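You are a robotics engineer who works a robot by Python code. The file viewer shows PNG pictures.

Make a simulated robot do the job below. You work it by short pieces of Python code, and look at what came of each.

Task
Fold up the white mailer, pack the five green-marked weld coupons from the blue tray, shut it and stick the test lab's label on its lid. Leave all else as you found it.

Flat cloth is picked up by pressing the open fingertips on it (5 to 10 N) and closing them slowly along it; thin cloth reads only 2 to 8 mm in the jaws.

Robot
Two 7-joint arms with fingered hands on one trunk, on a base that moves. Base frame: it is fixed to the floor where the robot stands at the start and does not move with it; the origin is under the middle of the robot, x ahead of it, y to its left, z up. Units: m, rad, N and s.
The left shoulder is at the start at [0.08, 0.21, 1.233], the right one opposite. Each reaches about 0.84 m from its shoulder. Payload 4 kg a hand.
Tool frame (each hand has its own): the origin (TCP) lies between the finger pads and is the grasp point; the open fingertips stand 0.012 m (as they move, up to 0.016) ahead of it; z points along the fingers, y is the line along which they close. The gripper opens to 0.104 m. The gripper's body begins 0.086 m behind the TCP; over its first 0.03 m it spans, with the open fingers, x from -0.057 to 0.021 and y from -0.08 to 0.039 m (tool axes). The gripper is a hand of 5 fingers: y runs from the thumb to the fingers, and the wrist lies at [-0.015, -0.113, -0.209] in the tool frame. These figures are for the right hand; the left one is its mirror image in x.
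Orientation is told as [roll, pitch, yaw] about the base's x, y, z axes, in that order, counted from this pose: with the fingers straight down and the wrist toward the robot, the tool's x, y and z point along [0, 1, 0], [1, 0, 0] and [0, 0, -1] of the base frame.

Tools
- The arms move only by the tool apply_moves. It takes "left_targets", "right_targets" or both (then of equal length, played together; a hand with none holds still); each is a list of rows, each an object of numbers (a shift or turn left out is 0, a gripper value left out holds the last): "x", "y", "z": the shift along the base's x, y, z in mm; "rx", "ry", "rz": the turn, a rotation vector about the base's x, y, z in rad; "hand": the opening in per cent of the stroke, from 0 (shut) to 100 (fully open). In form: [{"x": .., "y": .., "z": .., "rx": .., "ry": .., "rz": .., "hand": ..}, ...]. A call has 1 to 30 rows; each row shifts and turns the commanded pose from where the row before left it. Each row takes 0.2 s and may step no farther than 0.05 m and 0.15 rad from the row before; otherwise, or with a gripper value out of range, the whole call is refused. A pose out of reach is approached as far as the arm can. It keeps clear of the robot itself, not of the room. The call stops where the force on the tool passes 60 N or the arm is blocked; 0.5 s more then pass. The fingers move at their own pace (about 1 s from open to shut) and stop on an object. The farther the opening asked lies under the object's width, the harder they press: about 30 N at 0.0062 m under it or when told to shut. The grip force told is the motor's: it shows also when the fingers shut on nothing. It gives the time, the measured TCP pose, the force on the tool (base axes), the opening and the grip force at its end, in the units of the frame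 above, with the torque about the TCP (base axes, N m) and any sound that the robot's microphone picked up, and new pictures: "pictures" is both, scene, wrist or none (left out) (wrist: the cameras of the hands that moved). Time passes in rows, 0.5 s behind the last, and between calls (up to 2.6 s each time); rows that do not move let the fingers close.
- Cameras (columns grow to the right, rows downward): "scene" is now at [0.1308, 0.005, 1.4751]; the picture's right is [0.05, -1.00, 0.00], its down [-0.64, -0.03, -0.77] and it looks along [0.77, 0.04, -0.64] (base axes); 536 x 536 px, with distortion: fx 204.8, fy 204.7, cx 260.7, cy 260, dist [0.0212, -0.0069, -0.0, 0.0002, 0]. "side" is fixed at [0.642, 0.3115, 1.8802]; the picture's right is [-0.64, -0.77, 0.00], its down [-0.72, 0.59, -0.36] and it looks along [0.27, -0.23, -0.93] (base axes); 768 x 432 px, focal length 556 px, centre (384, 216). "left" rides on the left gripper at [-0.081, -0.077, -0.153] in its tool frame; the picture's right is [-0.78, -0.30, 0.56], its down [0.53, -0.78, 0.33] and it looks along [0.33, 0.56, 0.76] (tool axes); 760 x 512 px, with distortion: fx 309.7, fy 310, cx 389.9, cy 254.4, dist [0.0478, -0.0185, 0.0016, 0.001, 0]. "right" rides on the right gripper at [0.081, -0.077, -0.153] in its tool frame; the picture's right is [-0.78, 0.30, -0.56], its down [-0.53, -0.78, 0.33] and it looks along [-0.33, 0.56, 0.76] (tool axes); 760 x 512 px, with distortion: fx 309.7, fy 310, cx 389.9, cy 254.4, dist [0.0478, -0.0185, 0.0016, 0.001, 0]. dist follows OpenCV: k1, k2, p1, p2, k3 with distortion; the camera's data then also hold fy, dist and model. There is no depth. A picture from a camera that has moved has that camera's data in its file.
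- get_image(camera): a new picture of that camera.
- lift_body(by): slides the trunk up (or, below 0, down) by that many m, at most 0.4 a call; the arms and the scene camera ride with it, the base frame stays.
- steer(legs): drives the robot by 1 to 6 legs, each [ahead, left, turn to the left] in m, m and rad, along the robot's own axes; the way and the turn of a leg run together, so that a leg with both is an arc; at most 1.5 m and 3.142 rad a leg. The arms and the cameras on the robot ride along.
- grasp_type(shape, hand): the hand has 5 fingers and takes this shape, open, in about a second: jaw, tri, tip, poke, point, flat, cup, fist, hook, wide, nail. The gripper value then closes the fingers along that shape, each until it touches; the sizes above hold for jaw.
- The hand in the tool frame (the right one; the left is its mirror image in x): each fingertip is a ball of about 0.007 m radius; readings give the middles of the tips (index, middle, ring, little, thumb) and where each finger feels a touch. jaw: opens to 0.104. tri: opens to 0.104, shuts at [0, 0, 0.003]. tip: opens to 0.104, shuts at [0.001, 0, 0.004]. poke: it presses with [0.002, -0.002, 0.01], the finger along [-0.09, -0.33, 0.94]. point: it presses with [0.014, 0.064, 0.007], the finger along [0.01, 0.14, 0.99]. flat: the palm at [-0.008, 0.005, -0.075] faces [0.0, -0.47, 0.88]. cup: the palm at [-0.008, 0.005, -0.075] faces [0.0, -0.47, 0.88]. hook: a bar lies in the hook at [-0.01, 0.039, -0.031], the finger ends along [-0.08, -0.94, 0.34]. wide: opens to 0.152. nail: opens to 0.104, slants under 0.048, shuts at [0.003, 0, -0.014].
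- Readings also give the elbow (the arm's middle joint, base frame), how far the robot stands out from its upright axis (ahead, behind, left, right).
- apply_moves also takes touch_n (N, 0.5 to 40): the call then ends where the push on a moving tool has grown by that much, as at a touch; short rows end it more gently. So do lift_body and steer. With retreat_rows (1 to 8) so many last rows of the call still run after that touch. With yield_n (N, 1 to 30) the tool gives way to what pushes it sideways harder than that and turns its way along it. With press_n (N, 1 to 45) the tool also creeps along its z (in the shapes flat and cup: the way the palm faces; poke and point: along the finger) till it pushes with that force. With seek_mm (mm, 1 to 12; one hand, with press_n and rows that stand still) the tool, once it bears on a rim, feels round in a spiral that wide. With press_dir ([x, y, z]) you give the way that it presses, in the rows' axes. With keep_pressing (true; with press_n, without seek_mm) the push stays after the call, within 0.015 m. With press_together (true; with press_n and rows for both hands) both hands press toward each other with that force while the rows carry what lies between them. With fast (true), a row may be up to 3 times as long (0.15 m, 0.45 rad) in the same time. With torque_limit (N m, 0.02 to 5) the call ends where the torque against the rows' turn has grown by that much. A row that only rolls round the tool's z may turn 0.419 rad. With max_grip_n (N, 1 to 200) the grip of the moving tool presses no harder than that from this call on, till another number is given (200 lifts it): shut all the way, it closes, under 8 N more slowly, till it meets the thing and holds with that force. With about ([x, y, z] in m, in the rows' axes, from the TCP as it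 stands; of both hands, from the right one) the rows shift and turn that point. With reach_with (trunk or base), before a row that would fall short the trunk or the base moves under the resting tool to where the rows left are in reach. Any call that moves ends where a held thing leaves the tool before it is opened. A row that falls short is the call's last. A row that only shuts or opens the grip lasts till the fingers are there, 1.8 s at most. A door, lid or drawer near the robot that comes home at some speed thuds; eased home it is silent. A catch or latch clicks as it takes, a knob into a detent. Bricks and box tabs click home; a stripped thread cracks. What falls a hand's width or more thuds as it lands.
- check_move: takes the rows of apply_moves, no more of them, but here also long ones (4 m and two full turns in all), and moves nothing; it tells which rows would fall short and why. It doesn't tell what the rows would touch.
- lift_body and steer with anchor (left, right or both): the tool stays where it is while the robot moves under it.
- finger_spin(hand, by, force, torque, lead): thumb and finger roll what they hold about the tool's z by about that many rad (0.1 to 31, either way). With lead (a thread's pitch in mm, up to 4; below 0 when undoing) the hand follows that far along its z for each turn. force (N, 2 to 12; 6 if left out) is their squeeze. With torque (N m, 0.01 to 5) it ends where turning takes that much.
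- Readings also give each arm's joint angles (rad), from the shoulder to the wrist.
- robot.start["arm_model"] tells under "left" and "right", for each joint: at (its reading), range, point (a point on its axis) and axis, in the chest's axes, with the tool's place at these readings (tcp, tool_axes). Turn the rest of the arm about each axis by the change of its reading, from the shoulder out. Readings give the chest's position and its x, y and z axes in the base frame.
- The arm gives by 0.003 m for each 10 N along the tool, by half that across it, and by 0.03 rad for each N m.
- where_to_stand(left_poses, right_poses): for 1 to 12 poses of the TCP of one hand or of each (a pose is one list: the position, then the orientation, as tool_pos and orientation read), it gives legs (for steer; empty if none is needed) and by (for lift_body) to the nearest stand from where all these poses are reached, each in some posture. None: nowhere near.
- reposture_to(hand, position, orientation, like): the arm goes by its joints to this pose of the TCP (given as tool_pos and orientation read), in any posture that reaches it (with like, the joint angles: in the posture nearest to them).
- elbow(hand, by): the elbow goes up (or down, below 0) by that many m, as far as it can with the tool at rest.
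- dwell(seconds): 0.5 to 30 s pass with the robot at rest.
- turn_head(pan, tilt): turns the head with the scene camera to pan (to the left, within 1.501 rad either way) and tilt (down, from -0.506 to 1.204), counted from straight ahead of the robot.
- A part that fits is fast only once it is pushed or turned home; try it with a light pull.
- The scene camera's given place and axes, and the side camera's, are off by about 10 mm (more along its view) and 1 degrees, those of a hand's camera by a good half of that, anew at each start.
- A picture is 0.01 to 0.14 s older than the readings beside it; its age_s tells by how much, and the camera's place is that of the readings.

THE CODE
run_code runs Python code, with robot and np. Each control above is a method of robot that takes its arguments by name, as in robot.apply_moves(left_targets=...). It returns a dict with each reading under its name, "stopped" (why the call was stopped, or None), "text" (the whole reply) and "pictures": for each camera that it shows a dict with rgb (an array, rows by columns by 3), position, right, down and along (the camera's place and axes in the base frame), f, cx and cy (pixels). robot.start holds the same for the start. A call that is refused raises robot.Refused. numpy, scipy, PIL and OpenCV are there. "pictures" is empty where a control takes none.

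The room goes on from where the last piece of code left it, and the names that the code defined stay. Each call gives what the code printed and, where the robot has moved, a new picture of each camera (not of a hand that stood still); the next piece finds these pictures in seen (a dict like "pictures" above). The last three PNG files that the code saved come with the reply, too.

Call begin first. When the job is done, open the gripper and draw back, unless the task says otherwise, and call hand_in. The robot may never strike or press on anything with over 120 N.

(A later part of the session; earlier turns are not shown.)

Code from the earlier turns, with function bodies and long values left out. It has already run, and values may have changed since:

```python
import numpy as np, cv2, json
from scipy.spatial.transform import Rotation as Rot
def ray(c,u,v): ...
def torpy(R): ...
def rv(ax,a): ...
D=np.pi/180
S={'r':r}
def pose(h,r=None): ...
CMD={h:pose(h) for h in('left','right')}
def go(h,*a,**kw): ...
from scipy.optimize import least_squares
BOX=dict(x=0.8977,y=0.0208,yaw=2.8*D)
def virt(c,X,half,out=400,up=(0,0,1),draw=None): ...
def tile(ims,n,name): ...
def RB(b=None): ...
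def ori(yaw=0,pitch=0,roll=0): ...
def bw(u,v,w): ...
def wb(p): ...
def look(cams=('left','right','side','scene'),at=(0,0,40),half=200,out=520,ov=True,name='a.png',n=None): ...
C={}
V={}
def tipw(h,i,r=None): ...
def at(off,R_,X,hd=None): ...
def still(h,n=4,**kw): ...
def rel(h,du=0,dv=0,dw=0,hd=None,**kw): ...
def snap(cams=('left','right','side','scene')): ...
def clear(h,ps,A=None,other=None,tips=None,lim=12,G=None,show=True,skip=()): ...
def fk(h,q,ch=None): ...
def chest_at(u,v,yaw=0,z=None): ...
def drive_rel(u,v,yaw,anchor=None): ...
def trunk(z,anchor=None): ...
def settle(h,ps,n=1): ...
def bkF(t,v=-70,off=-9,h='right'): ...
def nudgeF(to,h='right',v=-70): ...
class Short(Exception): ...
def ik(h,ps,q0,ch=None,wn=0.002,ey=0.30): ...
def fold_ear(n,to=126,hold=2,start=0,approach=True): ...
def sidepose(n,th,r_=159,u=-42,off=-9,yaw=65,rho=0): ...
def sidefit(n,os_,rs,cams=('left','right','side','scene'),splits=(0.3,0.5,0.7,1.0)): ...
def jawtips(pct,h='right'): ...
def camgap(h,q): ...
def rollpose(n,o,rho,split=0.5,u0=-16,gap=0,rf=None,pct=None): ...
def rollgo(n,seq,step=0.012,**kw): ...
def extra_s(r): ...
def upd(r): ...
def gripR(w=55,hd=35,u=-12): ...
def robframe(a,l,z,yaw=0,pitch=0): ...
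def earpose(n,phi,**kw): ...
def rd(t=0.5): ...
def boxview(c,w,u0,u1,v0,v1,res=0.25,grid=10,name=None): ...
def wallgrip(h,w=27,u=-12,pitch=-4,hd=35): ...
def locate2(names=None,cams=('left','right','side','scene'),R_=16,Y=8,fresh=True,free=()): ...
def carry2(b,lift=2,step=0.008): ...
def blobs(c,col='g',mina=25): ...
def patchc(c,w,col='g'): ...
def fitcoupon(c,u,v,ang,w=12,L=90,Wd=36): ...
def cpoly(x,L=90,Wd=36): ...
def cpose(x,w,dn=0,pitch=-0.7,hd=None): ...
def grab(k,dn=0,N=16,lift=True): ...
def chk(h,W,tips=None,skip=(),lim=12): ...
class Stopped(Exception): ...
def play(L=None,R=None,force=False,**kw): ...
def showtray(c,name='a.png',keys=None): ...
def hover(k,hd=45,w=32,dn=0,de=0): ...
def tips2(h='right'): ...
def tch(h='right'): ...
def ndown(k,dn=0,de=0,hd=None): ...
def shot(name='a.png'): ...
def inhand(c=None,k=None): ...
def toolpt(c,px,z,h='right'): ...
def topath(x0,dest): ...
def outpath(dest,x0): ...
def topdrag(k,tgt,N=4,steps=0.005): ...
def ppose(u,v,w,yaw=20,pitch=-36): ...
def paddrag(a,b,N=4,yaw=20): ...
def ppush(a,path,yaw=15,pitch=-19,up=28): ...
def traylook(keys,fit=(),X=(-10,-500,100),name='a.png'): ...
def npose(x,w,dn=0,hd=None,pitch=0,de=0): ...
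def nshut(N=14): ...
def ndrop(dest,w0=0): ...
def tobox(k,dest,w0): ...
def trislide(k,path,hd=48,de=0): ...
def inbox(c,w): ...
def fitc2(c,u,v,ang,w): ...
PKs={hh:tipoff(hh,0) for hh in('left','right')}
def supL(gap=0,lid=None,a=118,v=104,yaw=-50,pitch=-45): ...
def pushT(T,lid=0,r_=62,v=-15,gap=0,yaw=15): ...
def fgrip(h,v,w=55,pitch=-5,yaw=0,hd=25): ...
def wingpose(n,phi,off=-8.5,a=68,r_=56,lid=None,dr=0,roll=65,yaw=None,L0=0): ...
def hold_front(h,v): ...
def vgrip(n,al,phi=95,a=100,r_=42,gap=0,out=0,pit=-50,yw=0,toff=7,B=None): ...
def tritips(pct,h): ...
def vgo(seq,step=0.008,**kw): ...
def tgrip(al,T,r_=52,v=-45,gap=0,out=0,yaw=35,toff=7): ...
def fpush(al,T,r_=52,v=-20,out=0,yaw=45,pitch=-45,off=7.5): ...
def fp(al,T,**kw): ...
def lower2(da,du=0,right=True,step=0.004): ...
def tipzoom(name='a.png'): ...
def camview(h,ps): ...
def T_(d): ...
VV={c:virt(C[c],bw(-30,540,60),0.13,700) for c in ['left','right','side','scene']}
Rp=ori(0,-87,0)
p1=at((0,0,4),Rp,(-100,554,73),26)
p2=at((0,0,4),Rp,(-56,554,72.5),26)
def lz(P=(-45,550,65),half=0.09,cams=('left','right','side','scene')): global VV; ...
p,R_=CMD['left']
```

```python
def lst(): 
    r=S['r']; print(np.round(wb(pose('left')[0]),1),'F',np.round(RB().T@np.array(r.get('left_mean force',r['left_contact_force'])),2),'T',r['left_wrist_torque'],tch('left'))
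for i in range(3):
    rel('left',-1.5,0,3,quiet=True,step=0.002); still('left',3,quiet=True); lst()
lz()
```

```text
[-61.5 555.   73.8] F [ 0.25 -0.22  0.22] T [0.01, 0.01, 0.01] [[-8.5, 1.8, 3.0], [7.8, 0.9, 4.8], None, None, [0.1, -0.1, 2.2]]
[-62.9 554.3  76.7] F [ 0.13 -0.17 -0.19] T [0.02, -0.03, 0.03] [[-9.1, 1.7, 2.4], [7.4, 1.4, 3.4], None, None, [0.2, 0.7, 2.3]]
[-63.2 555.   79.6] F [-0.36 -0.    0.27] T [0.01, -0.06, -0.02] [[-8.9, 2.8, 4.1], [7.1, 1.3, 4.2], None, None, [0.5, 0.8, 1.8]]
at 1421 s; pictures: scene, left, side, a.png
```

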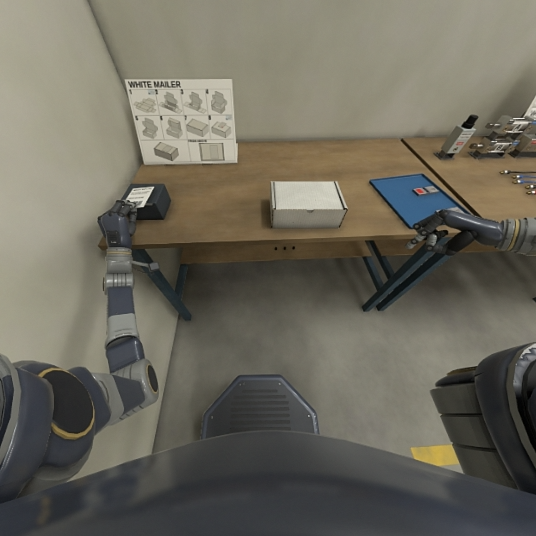

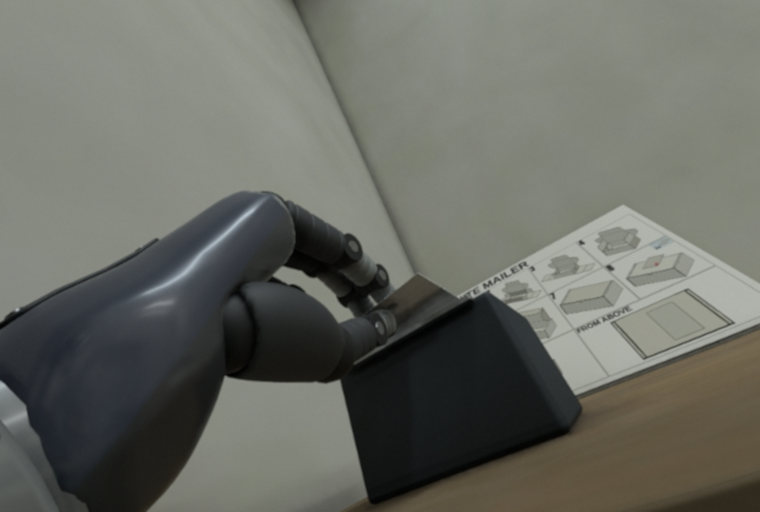

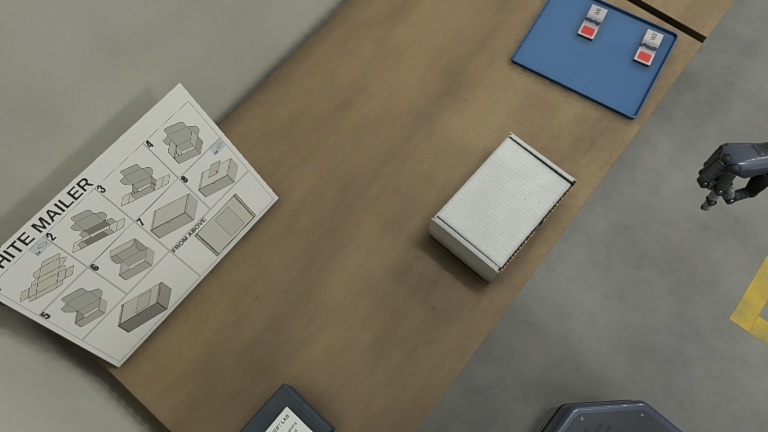

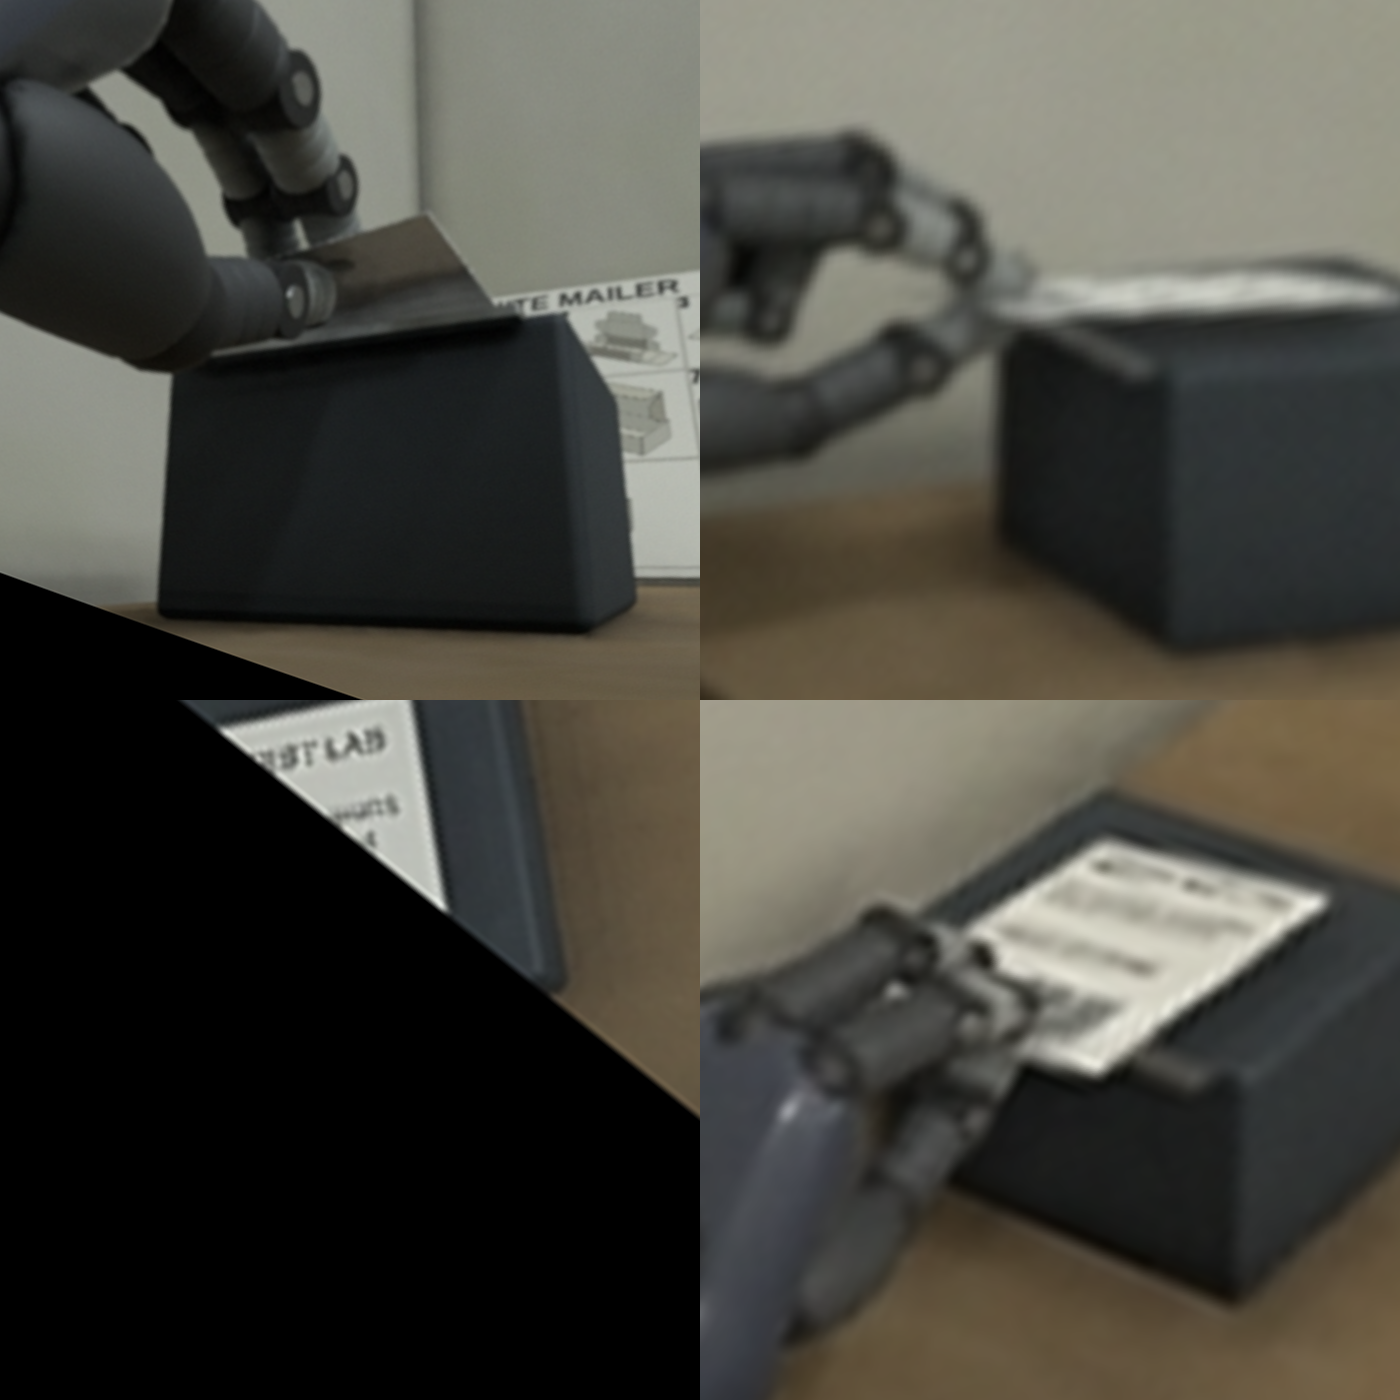

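```python
rel('left',-10,0,25,quiet=True,step=0.005); lst()
rel('left',-35,-20,45,quiet=True,step=0.01); still('left',3,quiet=True); lst()
print(S['r']['left_joint angles'])
lz(P=(-65,535,145),half=0.1)
```

```text
[-74.5 554.6 104.7] F [ 0.47  1.04 -0.4 ] T [-0.01, 0.0, -0.01] [[-10.2, 2.4, 2.1], [8.0, 0.8, 3.2], None, None, [-0.2, 0.9, 1.8]]
[-109.   534.4  149.7] F [-0.09  0.01  0.01] T [0.03, -0.01, -0.02] [[-9.9, 2.8, 1.6], [8.4, 0.3, 3.4], None, None, [0.4, 1.4, 1.6]]
[0.745, 0.213, -0.215, 1.492, 2.457, -0.681, -2.21]
at 1425 s; pictures: scene, left, side, a.png
```

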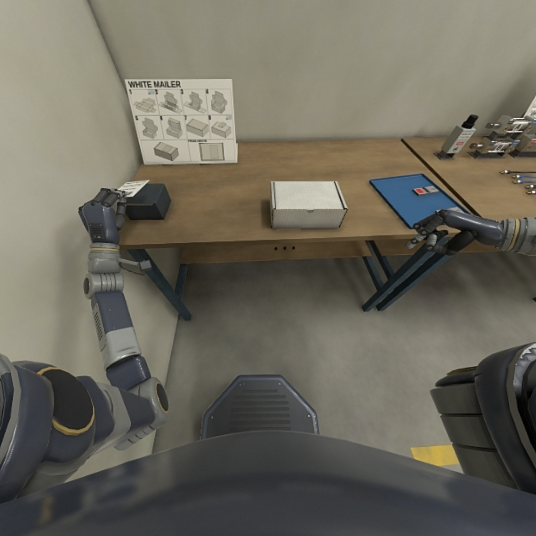

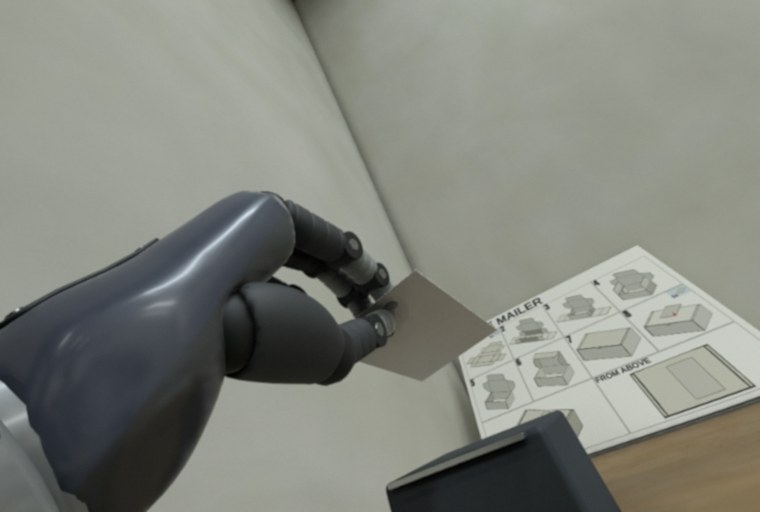

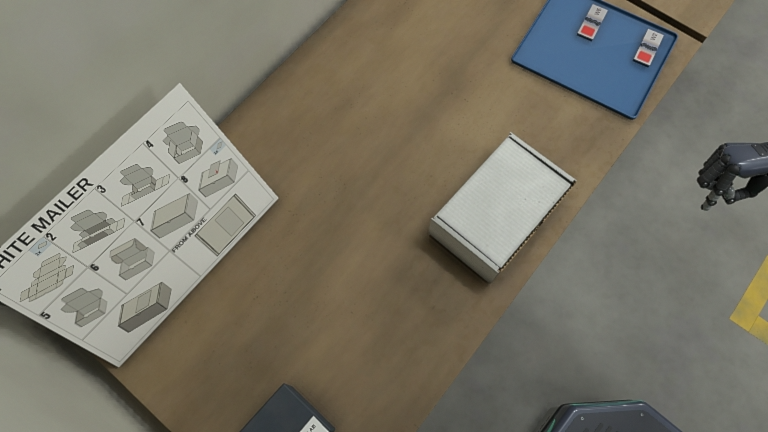

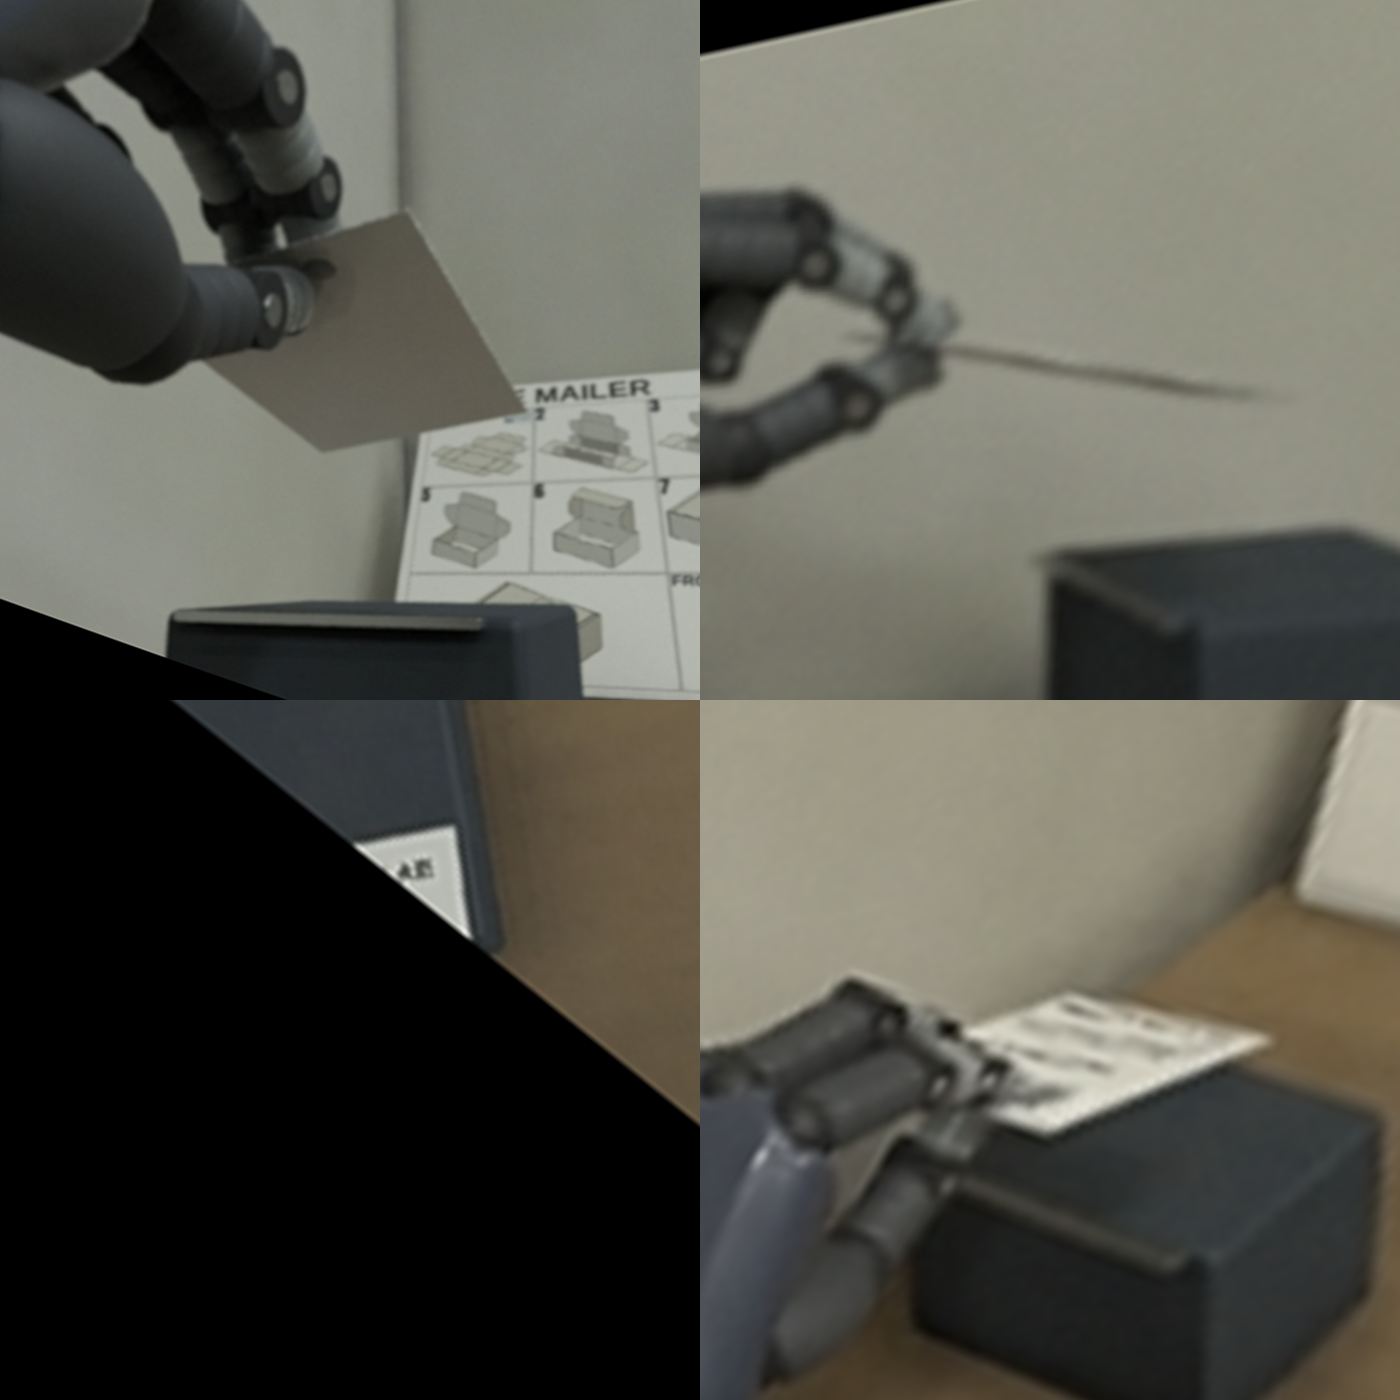

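```python
print('near right',T_({'left':(409,207),'scene':(348,436)}))
print('far right',T_({'left':(528,412),'scene':(575,341),'side':(454,125)}))
print('far left',T_({'left':(323,452),'scene':(369,292)}))
go('left',at((0,0,4),ori(-8,-84,0),(-130,470,160)),step=0.02,quiet=True)
rel('right',0,40,40,quiet=True)
trunk(1.21)
drive_rel(-680,-250,10)
lst(); print(np.round(wb(pose('right')[0])))
```

```text
near right (array([-119.5,  497. ,  156.7]), [0.0005, 0.0005])
far right (array([ -5.6, 496.2, 134.5]), [0.0008, 0.0008, 0.0002])
far left (array([ -4.5, 571.9, 126.4]), [0.0006, 0.0006])
chest z 1.2101 None
base [-677. -253.    0.] 10.1 None
[-184.7  156.2  230.2] F [ 0.32  0.76 -0.2 ] T [-0.03, 0.0, 0.01] [[-8.8, 3.1, 3.1], [8.4, 0.1, 2.9], None, None, [1.3, 1.6, 3.6]]
[-214. -486.  244.]
at 1431 s; pictures: scene, right, left, side
```

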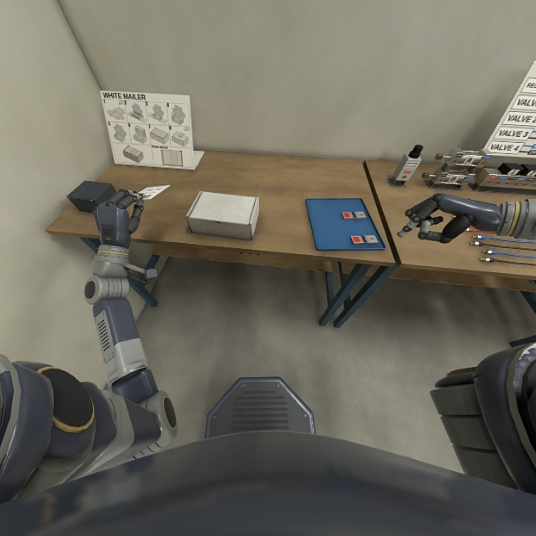

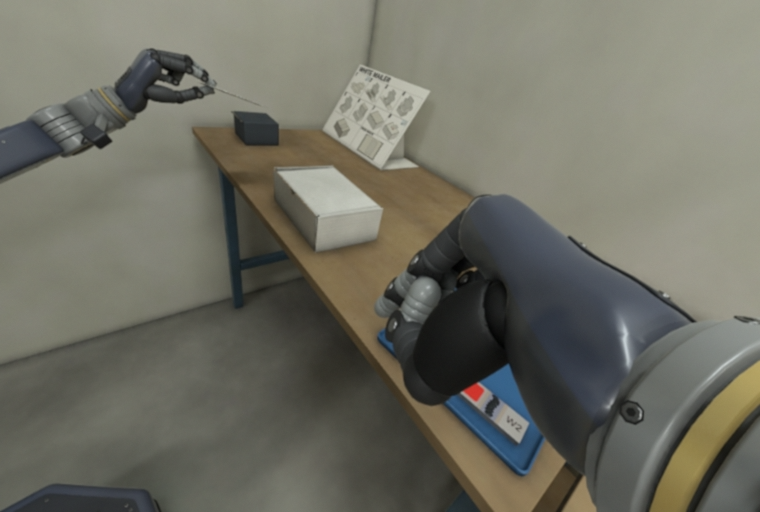

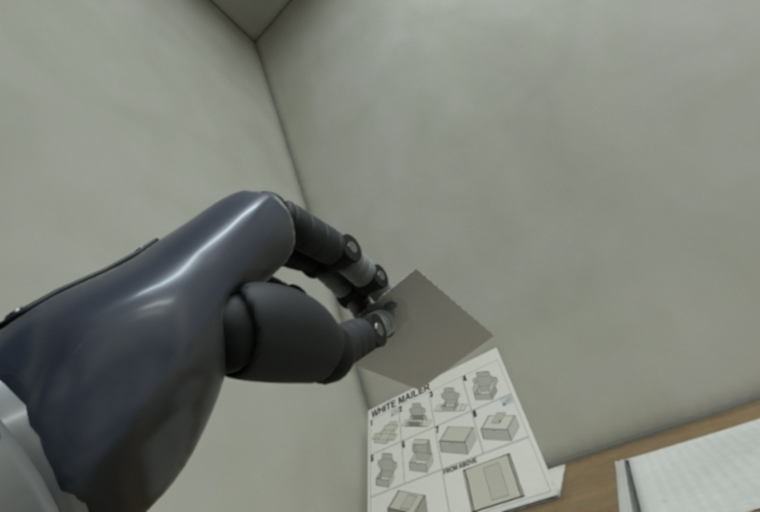

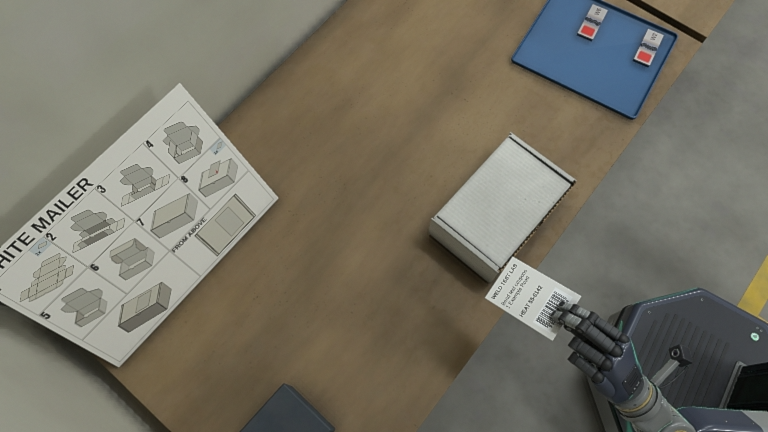

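```python
LC=np.array([(-57,-38,0),(57,-38,0),(57,38,0),(-57,38,0)],float) # near right, far right, far left, near left
def labfit(obs,x0):
    def f(x):
        Rl=Rot.from_rotvec(x[3:]).as_matrix(); P=LC@Rl.T+x[:3]; out=[]
        for c,i,u,v in obs:
            o,d=ray(c,u,v); X=bw(*P[i]); e=(X-o)-d*((X-o)@d)/(d@d); out+=list(e*1000*0.4/np.linalg.norm(X-o))
        return np.array(out)
    s=least_squares(f,x0); Rl=Rot.from_rotvec(s.x[3:]).as_matrix()
    print('label c',np.round(s.x[:3],1),'rpy',np.round(Rot.from_matrix(Rl).as_euler('xyz',degrees=True),1),'res',np.round(np.linalg.norm(s.fun.reshape(-1,3),axis=1),1))
    return s.x[:3],Rl
lz(P=(-135,158,215),half=0.09)
```

```text
at 1431 s; pictures: a.png
```

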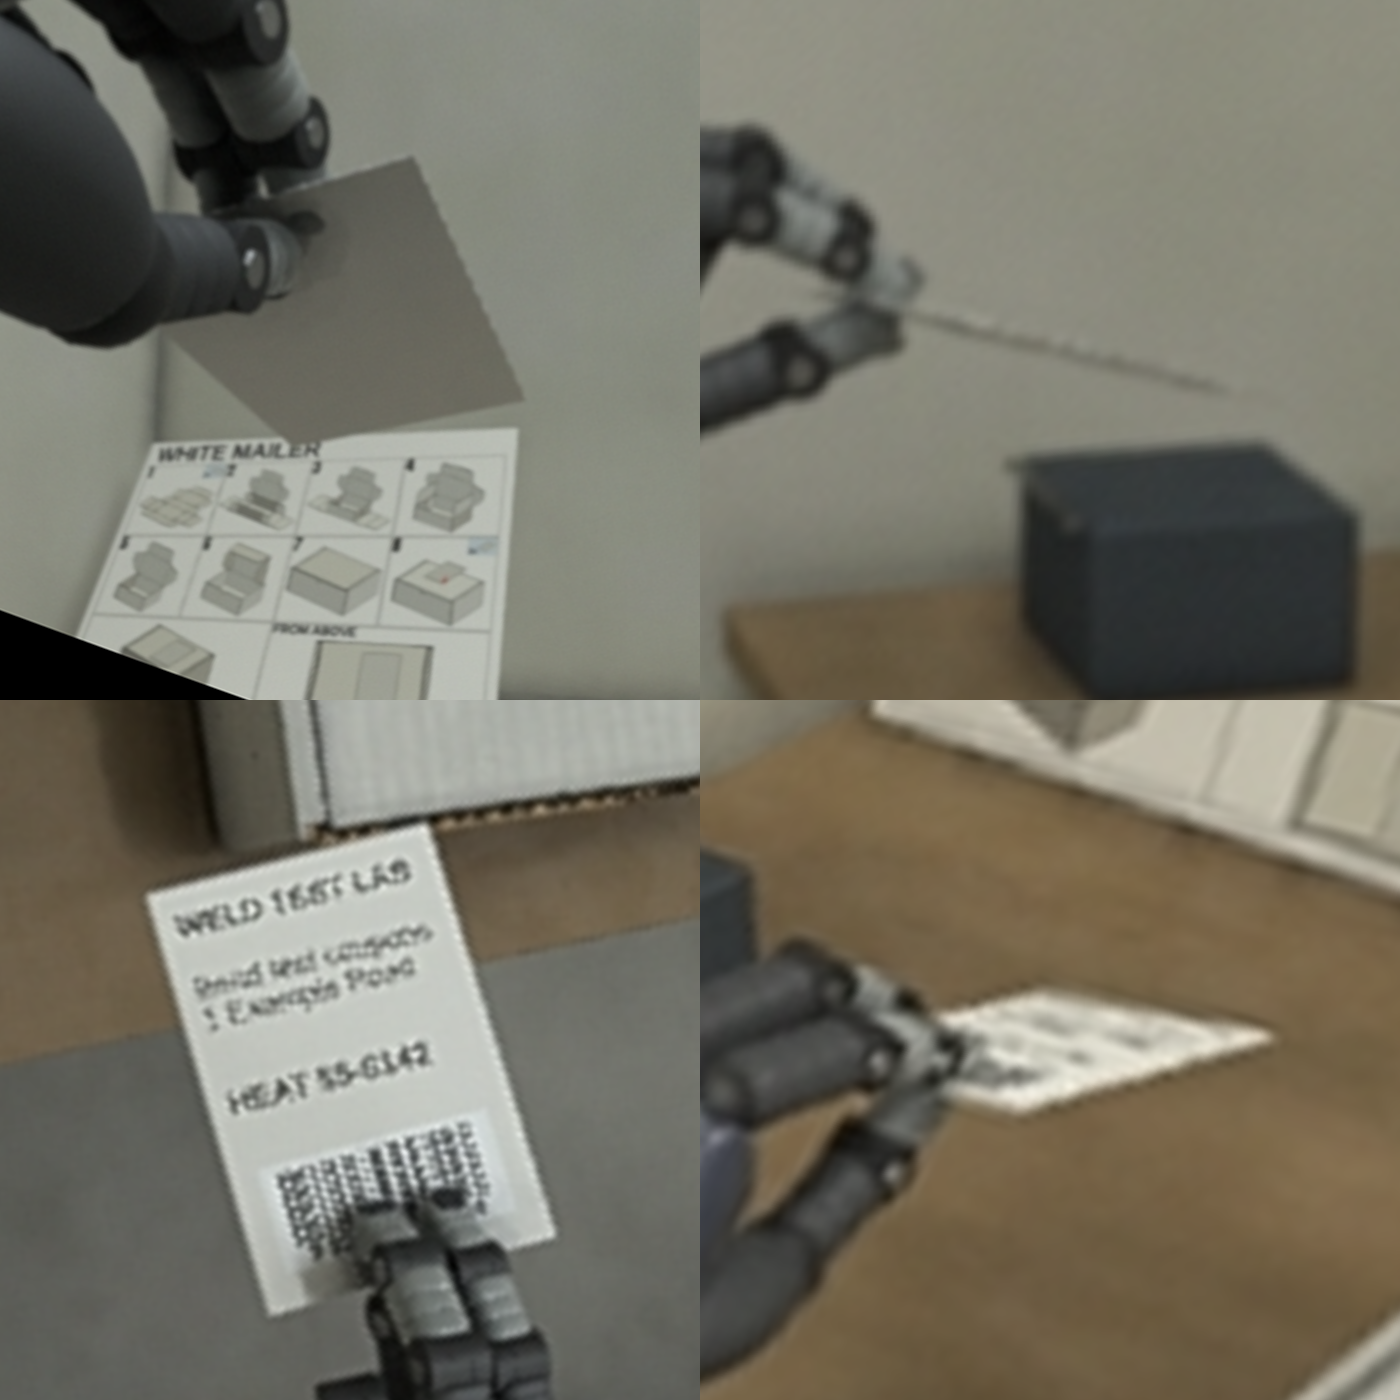

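```python
oL=[(VV['left'],0,414,156),(VV['left'],1,524,399),(VV['left'],2,291,443)]
oS=[(VV['side'],0,556,536),(VV['side'],1,426,122),(VV['side'],2,146,192),(VV['side'],3,269,617)]
oC=[(VV['scene'],0,322,414),(VV['scene'],1,578,338),(VV['scene'],2,342,288)]
x0=np.r_[-135,158,215,-0.1,0.28,0]
labfit(oL,x0); labfit(oS,x0); labfit(oL+oC,x0)
c_,Rl=labfit(oL+oS+oC,x0)
def inhandL(c_,Rl):
    p,R_=pose('left'); return (R_.T@(bw(*c_)-p)*1000, R_.T@RB()@Rl)
LH=inhandL(c_,Rl); print(np.round(LH[0],1),np.round(LH[1],3))
def labpose(tilt,far=(57,-19,83),yaw=0,hd=None):
    Rw=RB()@rv([0,0,1],yaw*D)@rv([0,1,0],tilt*D); R_=Rw@LH[1].T
    off=LH[0]+LH[1]@np.array([57,0,0.])
    return at(off,R_,far,hd)
q0=np.array(S['r']['left_joint angles'])
for tl in (20,24):
    ps=labpose(tl); print(np.round(wb(ps[0])),np.round(np.array(torpy(RB().T@ps[1]))/D,1)); clear('left',ps,lim=25)
ps=labpose(22)
for bu,bv,yw,z in [(-500,-420,35,1.2),(-500,-420,35,1.13),(-540,-400,25,1.13),(-560,-380,20,1.13),(-520,-450,30,1.15)]:
    ch=chest_at(bu,bv,yw,z)
    for p_ in [ps,labpose(22,(-10,-19,120))]:
        q,e=ik('left',p_,q0,ch,ey=0.25,wn=0.0005); pts=fk('left',q,ch)[2]
        print('place',bu,bv,yw,z,np.round(q,2),round(e,4),camgap('left',q),np.round(wb(pts[3])))
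    for o_ in [ori(45,-20,0),ori(60,-20,0)]:
        pr=at(PKs['right'],o_,(30,-19,90)); q,e=ik('right',pr,np.array(S['r']['right_joint angles']),ch,ey=0.33); print('    R',np.round(q,2),round(e,4),camgap('right',q))
```

```text
label c [-136.8  161.   218.4] rpy [-8.6 16.4  3.2] res [0. 0. 0.]
label c [-138.2  160.7  221. ] rpy [-8.4 15.7  3.4] res [0.1 0.1 0.1 0.1]
label c [-139.   160.1  217.7] rpy [-8.5 16.   3.3] res [0.1 0.5 0.4 0.4 0.5 0.4]
label c [-138.7  160.2  217.8] rpy [-8.5 16.1  3.2] res [0.2 0.5 0.3 0.4 0.4 0.4 0.2 0.4 0.6 0.5]
[ 2.7 -7.7 47. ] [[ 0.028  0.988  0.151]
 [-0.18  -0.143  0.973]
 [ 0.983 -0.054  0.174]]
[-42. -20. 118.] [ 37.3 -77.4 -41.1]
L clear: thb-lid:7 thb-F:8 thb-T:8 thbT-lid:22
[-39. -20. 125.] [ 27.6 -74.2 -31.7]
L clear: thb-F:16 thb-lid:16 thb-T:16
place -500 -420 35 1.2 [ 0.41  0.32 -0.5   1.22  2.4  -0.84 -2.25] 0.0 117 [-524. -132.   57.]
place -500 -420 35 1.2 [ 0.85  0.18 -0.78  1.52  2.2  -0.86 -1.99] 0.0 115 [-566. -162.   50.]
    R [ 0.21  1.27 -1.51  1.24  0.39 -0.96  1.16] 0.0001 117
    R [ 0.3   1.2  -1.41  1.23  0.58 -0.74  0.72] 0.0 117
place -500 -420 35 1.13 [ 0.38  0.35 -0.45  1.42  2.2  -0.71 -1.98] 0.0 117 [-518. -128.  -11.]
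place -500 -420 35 1.13 [ 0.65  0.23 -0.56  1.69  1.99 -0.77 -1.69] 0.0 116 [-551. -152.  -19.]
    R [ 0.22  1.42 -1.47  1.29  0.55 -1.05  1.1 ] 0.0001 117
    R [ 0.3   1.32 -1.33  1.28  0.72 -0.86  0.66] 0.0 117
place -540 -400 25 1.13 [ 0.49  0.29 -0.42  1.47  2.17 -0.67 -1.99] 0.0 117 [-523. -117.  -15.]
place -540 -400 25 1.13 [ 0.91  0.18 -0.71  1.75  1.99 -0.71 -1.71] 0.0 117 [-562. -136.  -20.]
    R [ 0.02  1.47 -1.51  1.04  0.7  -0.85  0.96] 0.0002 117
    R [ 0.1   1.46 -1.49  1.01  1.03 -0.65  0.5 ] 0.0001 117
place -560 -380 20 1.13 [ 0.57  0.26 -0.45  1.52  2.18 -0.62 -2.02] 0.0 117 [-529. -103.  -17.]
place -560 -380 20 1.13 [ 1.15  0.16 -0.92  1.8   1.99 -0.65 -1.74] 0.0 117 [-572. -120.  -21.]
    R [-0.05  1.48 -1.51  0.94  0.78 -0.78  0.85] 0.0002 117
    R [ 0.01  1.48 -1.49  0.89  1.19 -0.6   0.32] 0.0002 117
place -520 -450 30 1.15 [ 0.39  0.37 -0.28  1.29  2.19 -0.83 -2.01] 0.0 116 [-506. -154.   11.]
place -520 -450 30 1.15 [ 0.63  0.25 -0.38  1.58  2.03 -0.87 -1.76] 0.0 114 [-541. -174.    2.]
    R [-0.02  1.43 -1.51  0.97  0.61 -0.87  1.04] 0.0002 117
    R [ 0.07  1.43 -1.5   0.96  0.9  -0.65  0.62] 0.0002 117
at 1431 s; pictures: none, as the robot has not moved
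```

```python
drive_rel(-540,-400,25)
print(np.round(wb(pose('left')[0])),np.round(wb(pose('right')[0])))
p1=labpose(18,(-30,0,185))
pr=at(PKs['right'],ori(55,-25,0),(40,-230,230))
chk('left',[p1]); chk('right',[pr])
play(L=p1,R=pr,step=0.025,astep=0.08,quiet=True)
trunk(1.16)
lst(); print(S['r']['left_joint angles'],S['r']['right_joint angles'])
print(BOX); locate2(); print(BOX)
look(at=(0,0,80),half=170,out=700)
```

```text
base [-542. -399.    0.] 25.1 None
[-170.  121.  231.] [ -32. -505.  245.]
q end [ 1.48  0.28 -1.33  1.68  2.41 -0.73 -2.06]
q end [ 0.37  0.84 -0.52  1.71  0.65 -1.31 -0.06]
chest z 1.1595 None
[-129.4    0.1  168.1] F [ 0.67  0.4  -0.4 ] T [-0.02, -0.05, -0.01] [[-10.4, 3.2, 2.0], [9.5, 0.6, 2.7], None, None, [1.4, 0.6, 3.1]]
[0.709, 0.099, -0.367, 1.686, 2.086, -0.904, -1.861] [0.806, 1.339, -1.295, 1.73, 0.976, -0.855, 0.435]
{'x': np.float64(0.8124096347451083), 'y': np.float64(-0.08990907058364463), 'yaw': np.float64(0.15935471855126046)}
locate [811.31 -93.35   9.28] 144
{'x': np.float64(0.8113070237573711), 'y': np.float64(-0.09335324173028701), 'yaw': np.float64(0.16190854079961284)}
at 1438 s; pictures: scene, right, left, side, a.png
```

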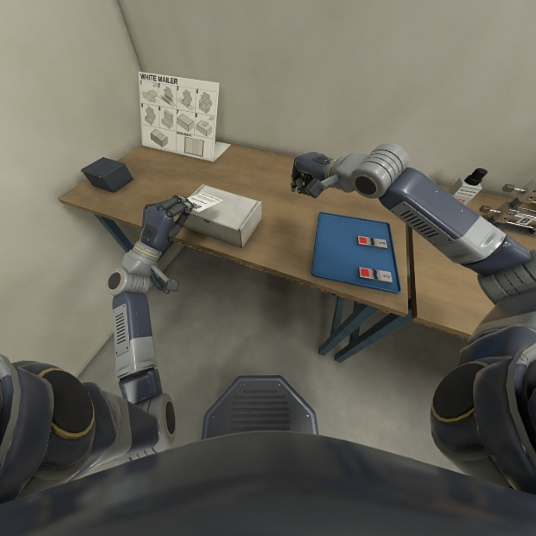

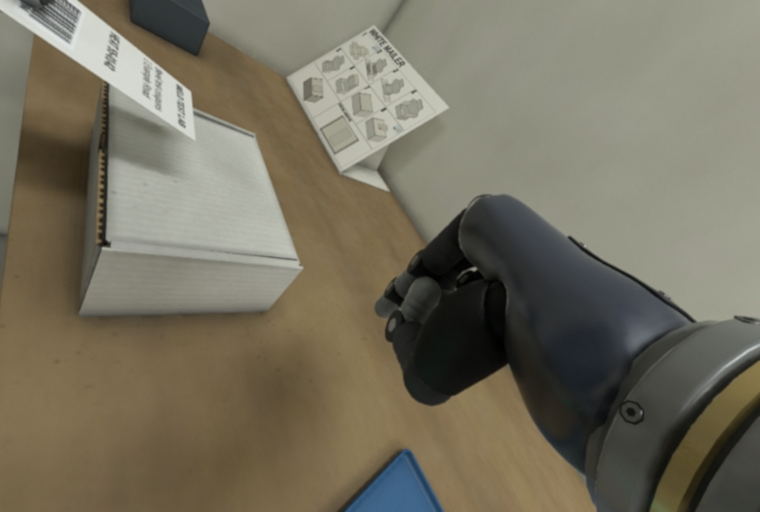

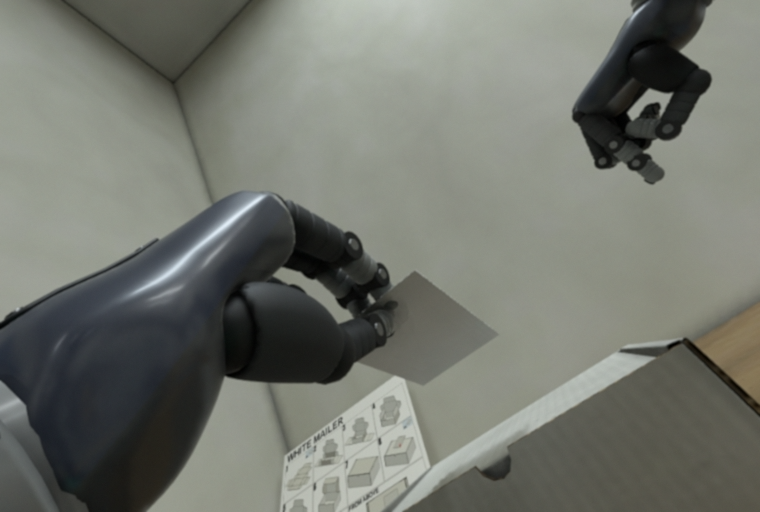

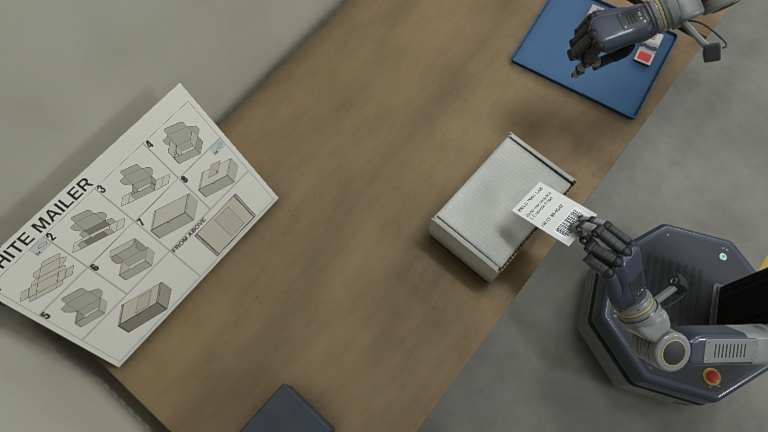

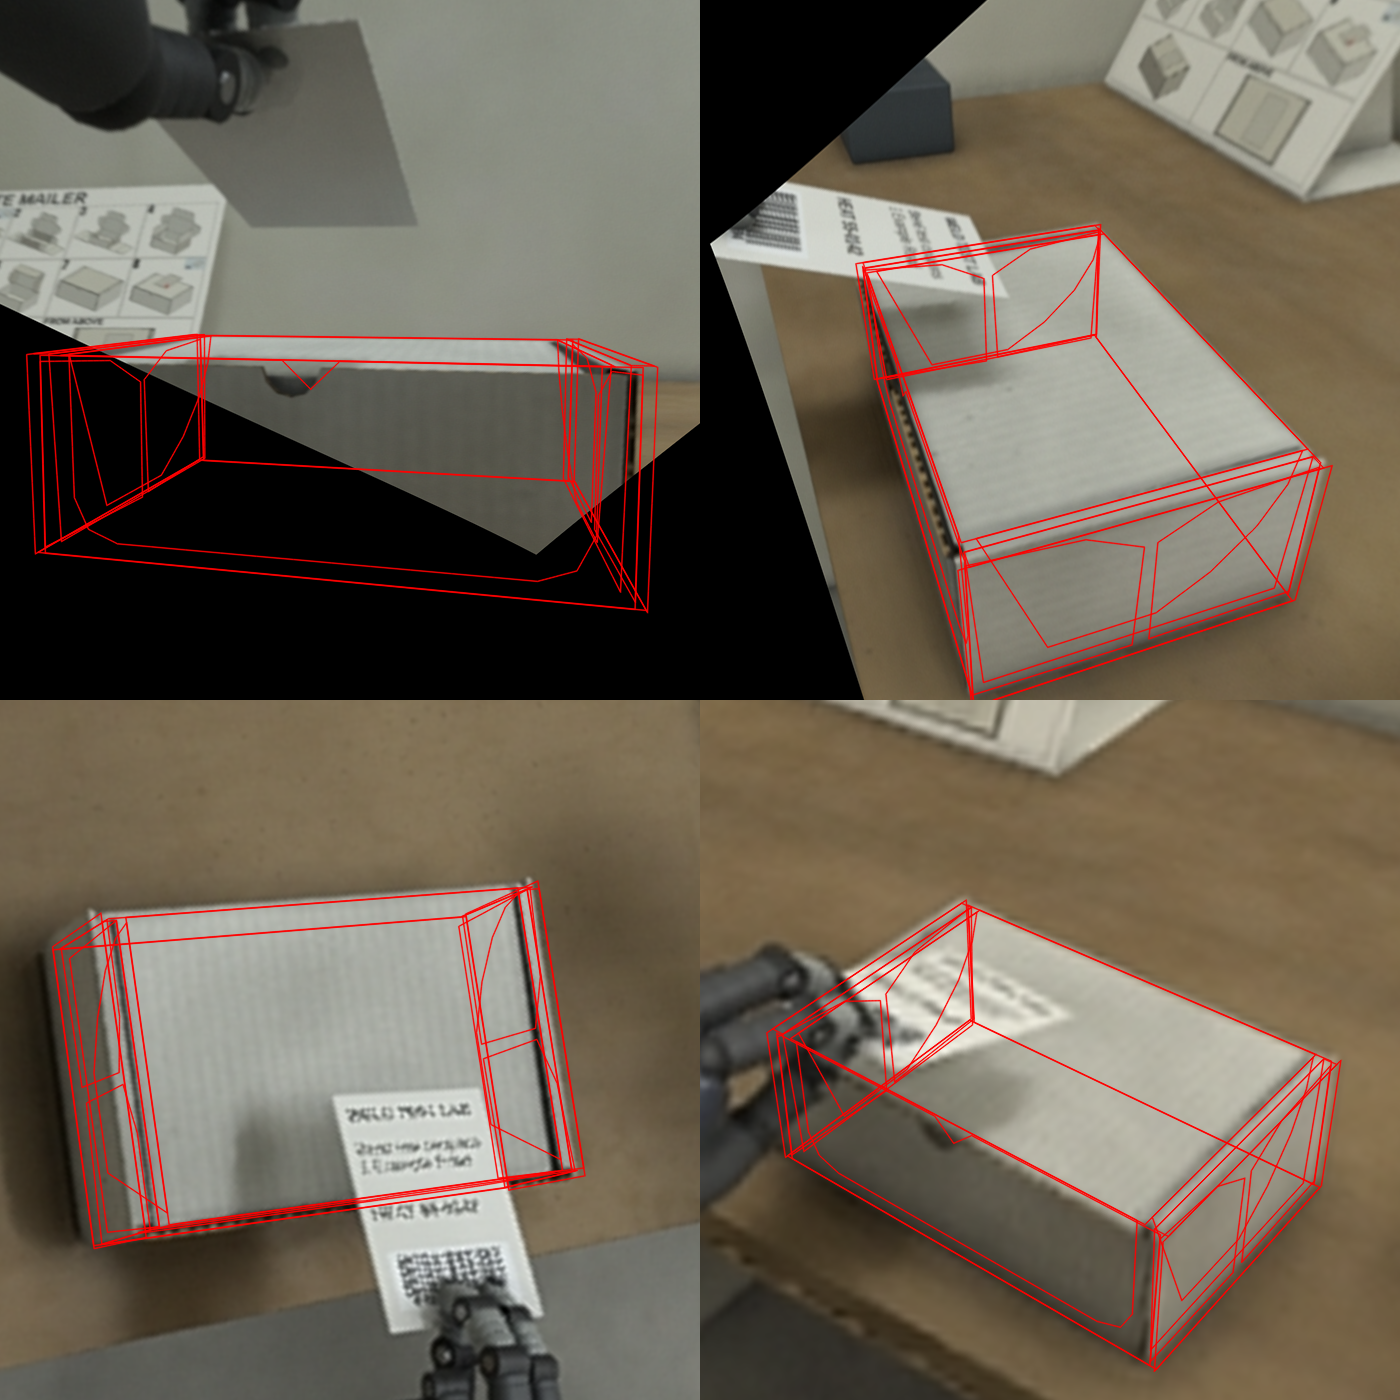

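```python
VV={k:V[k] for k in V}
BOX.update(x=0.8124,y=-0.0899,yaw=0.15935)
print('rear right',T_({'right':(624,461),'side':(530,180),'scene':(637,356)}))
print('rear left',T_({'right':(398,226),'side':(90,211),'scene':(262,198)}))
print('front right',T_({'right':(256,560),'side':(580,476),'scene':(452,530)}))
print('notch bottom',T_({'left':(294,394),'scene':(243,447)}))
oL=[(VV['left'],0,357,20),(VV['left'],1,417,225),(VV['left'],2,250,226)]
oS=[(VV['side'],0,543,614),(VV['side'],1,481,388),(VV['side'],2,333,396),(VV['side'],3,391,634)]
oR=[(VV['right'],1,309,297),(VV['right'],2,268,214)]
x0=np.r_[-85,0,150,0,0.3,0]
labfit(oL,x0); labfit(oS,x0); labfit(oL+oR,x0)
c_,Rl=labfit(oL+oS+oR,x0); LH=inhandL(c_,Rl)
```

```text
rear right (array([  75.2, -116.5,   81.9]), [0.0013, 0.0004, 0.0014])
rear left (array([ 75.3, 118.2,  80.2]), [0.0013, 0.0004, 0.001])
front right (array([ -77.1, -116.1,   84.8]), [0.0015, 0.0004, 0.0016])
notch bottom (array([-77.8,   1.1,  69.4]), [0.0009, 0.0009])
label c [-81.7   2.3 154.6] rpy [ 1.5 18.5 -2.4] res [0. 0. 0.]
label c [-83.3  -4.4 147.4] rpy [-0.  17.8 -2.4] res [0.2 0.2 0.2 0.2]
label c [-84.    1.9 154.1] rpy [ 1.7 18.  -2.4] res [0.  0.3 0.7 0.1 0.7]
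label c [-83.9   1.8 154.2] rpy [ 1.8 18.1 -2.4] res [0.4 0.5 0.6 1.3 1.2 1.  0.9 0.1 0.7]
at 1438 s; pictures: none, as the robot has not moved
```

```python
pa=labpose(21,(30,-18,115)); pb=labpose(21,(56,-18,94))
chk('left',[pa,pb],lim=15)
go('left',[pa,pb],step=0.012,quiet=True); still('left',2,quiet=True); lst()
lz(P=(0,-18,100),half=0.11)
```

```text
q end [ 0.84  0.32 -0.93  1.46  2.61 -0.55 -2.36]
[-42.8 -21.6 130.1] F [-0.29 -0.11  0.02] T [-0.03, 0.0, 0.0] [[-8.3, 2.6, 2.7], [6.7, 0.8, 3.0], None, None, [1.5, 1.3, 2.5]]
at 1441 s; pictures: scene, left, side, a.png
```

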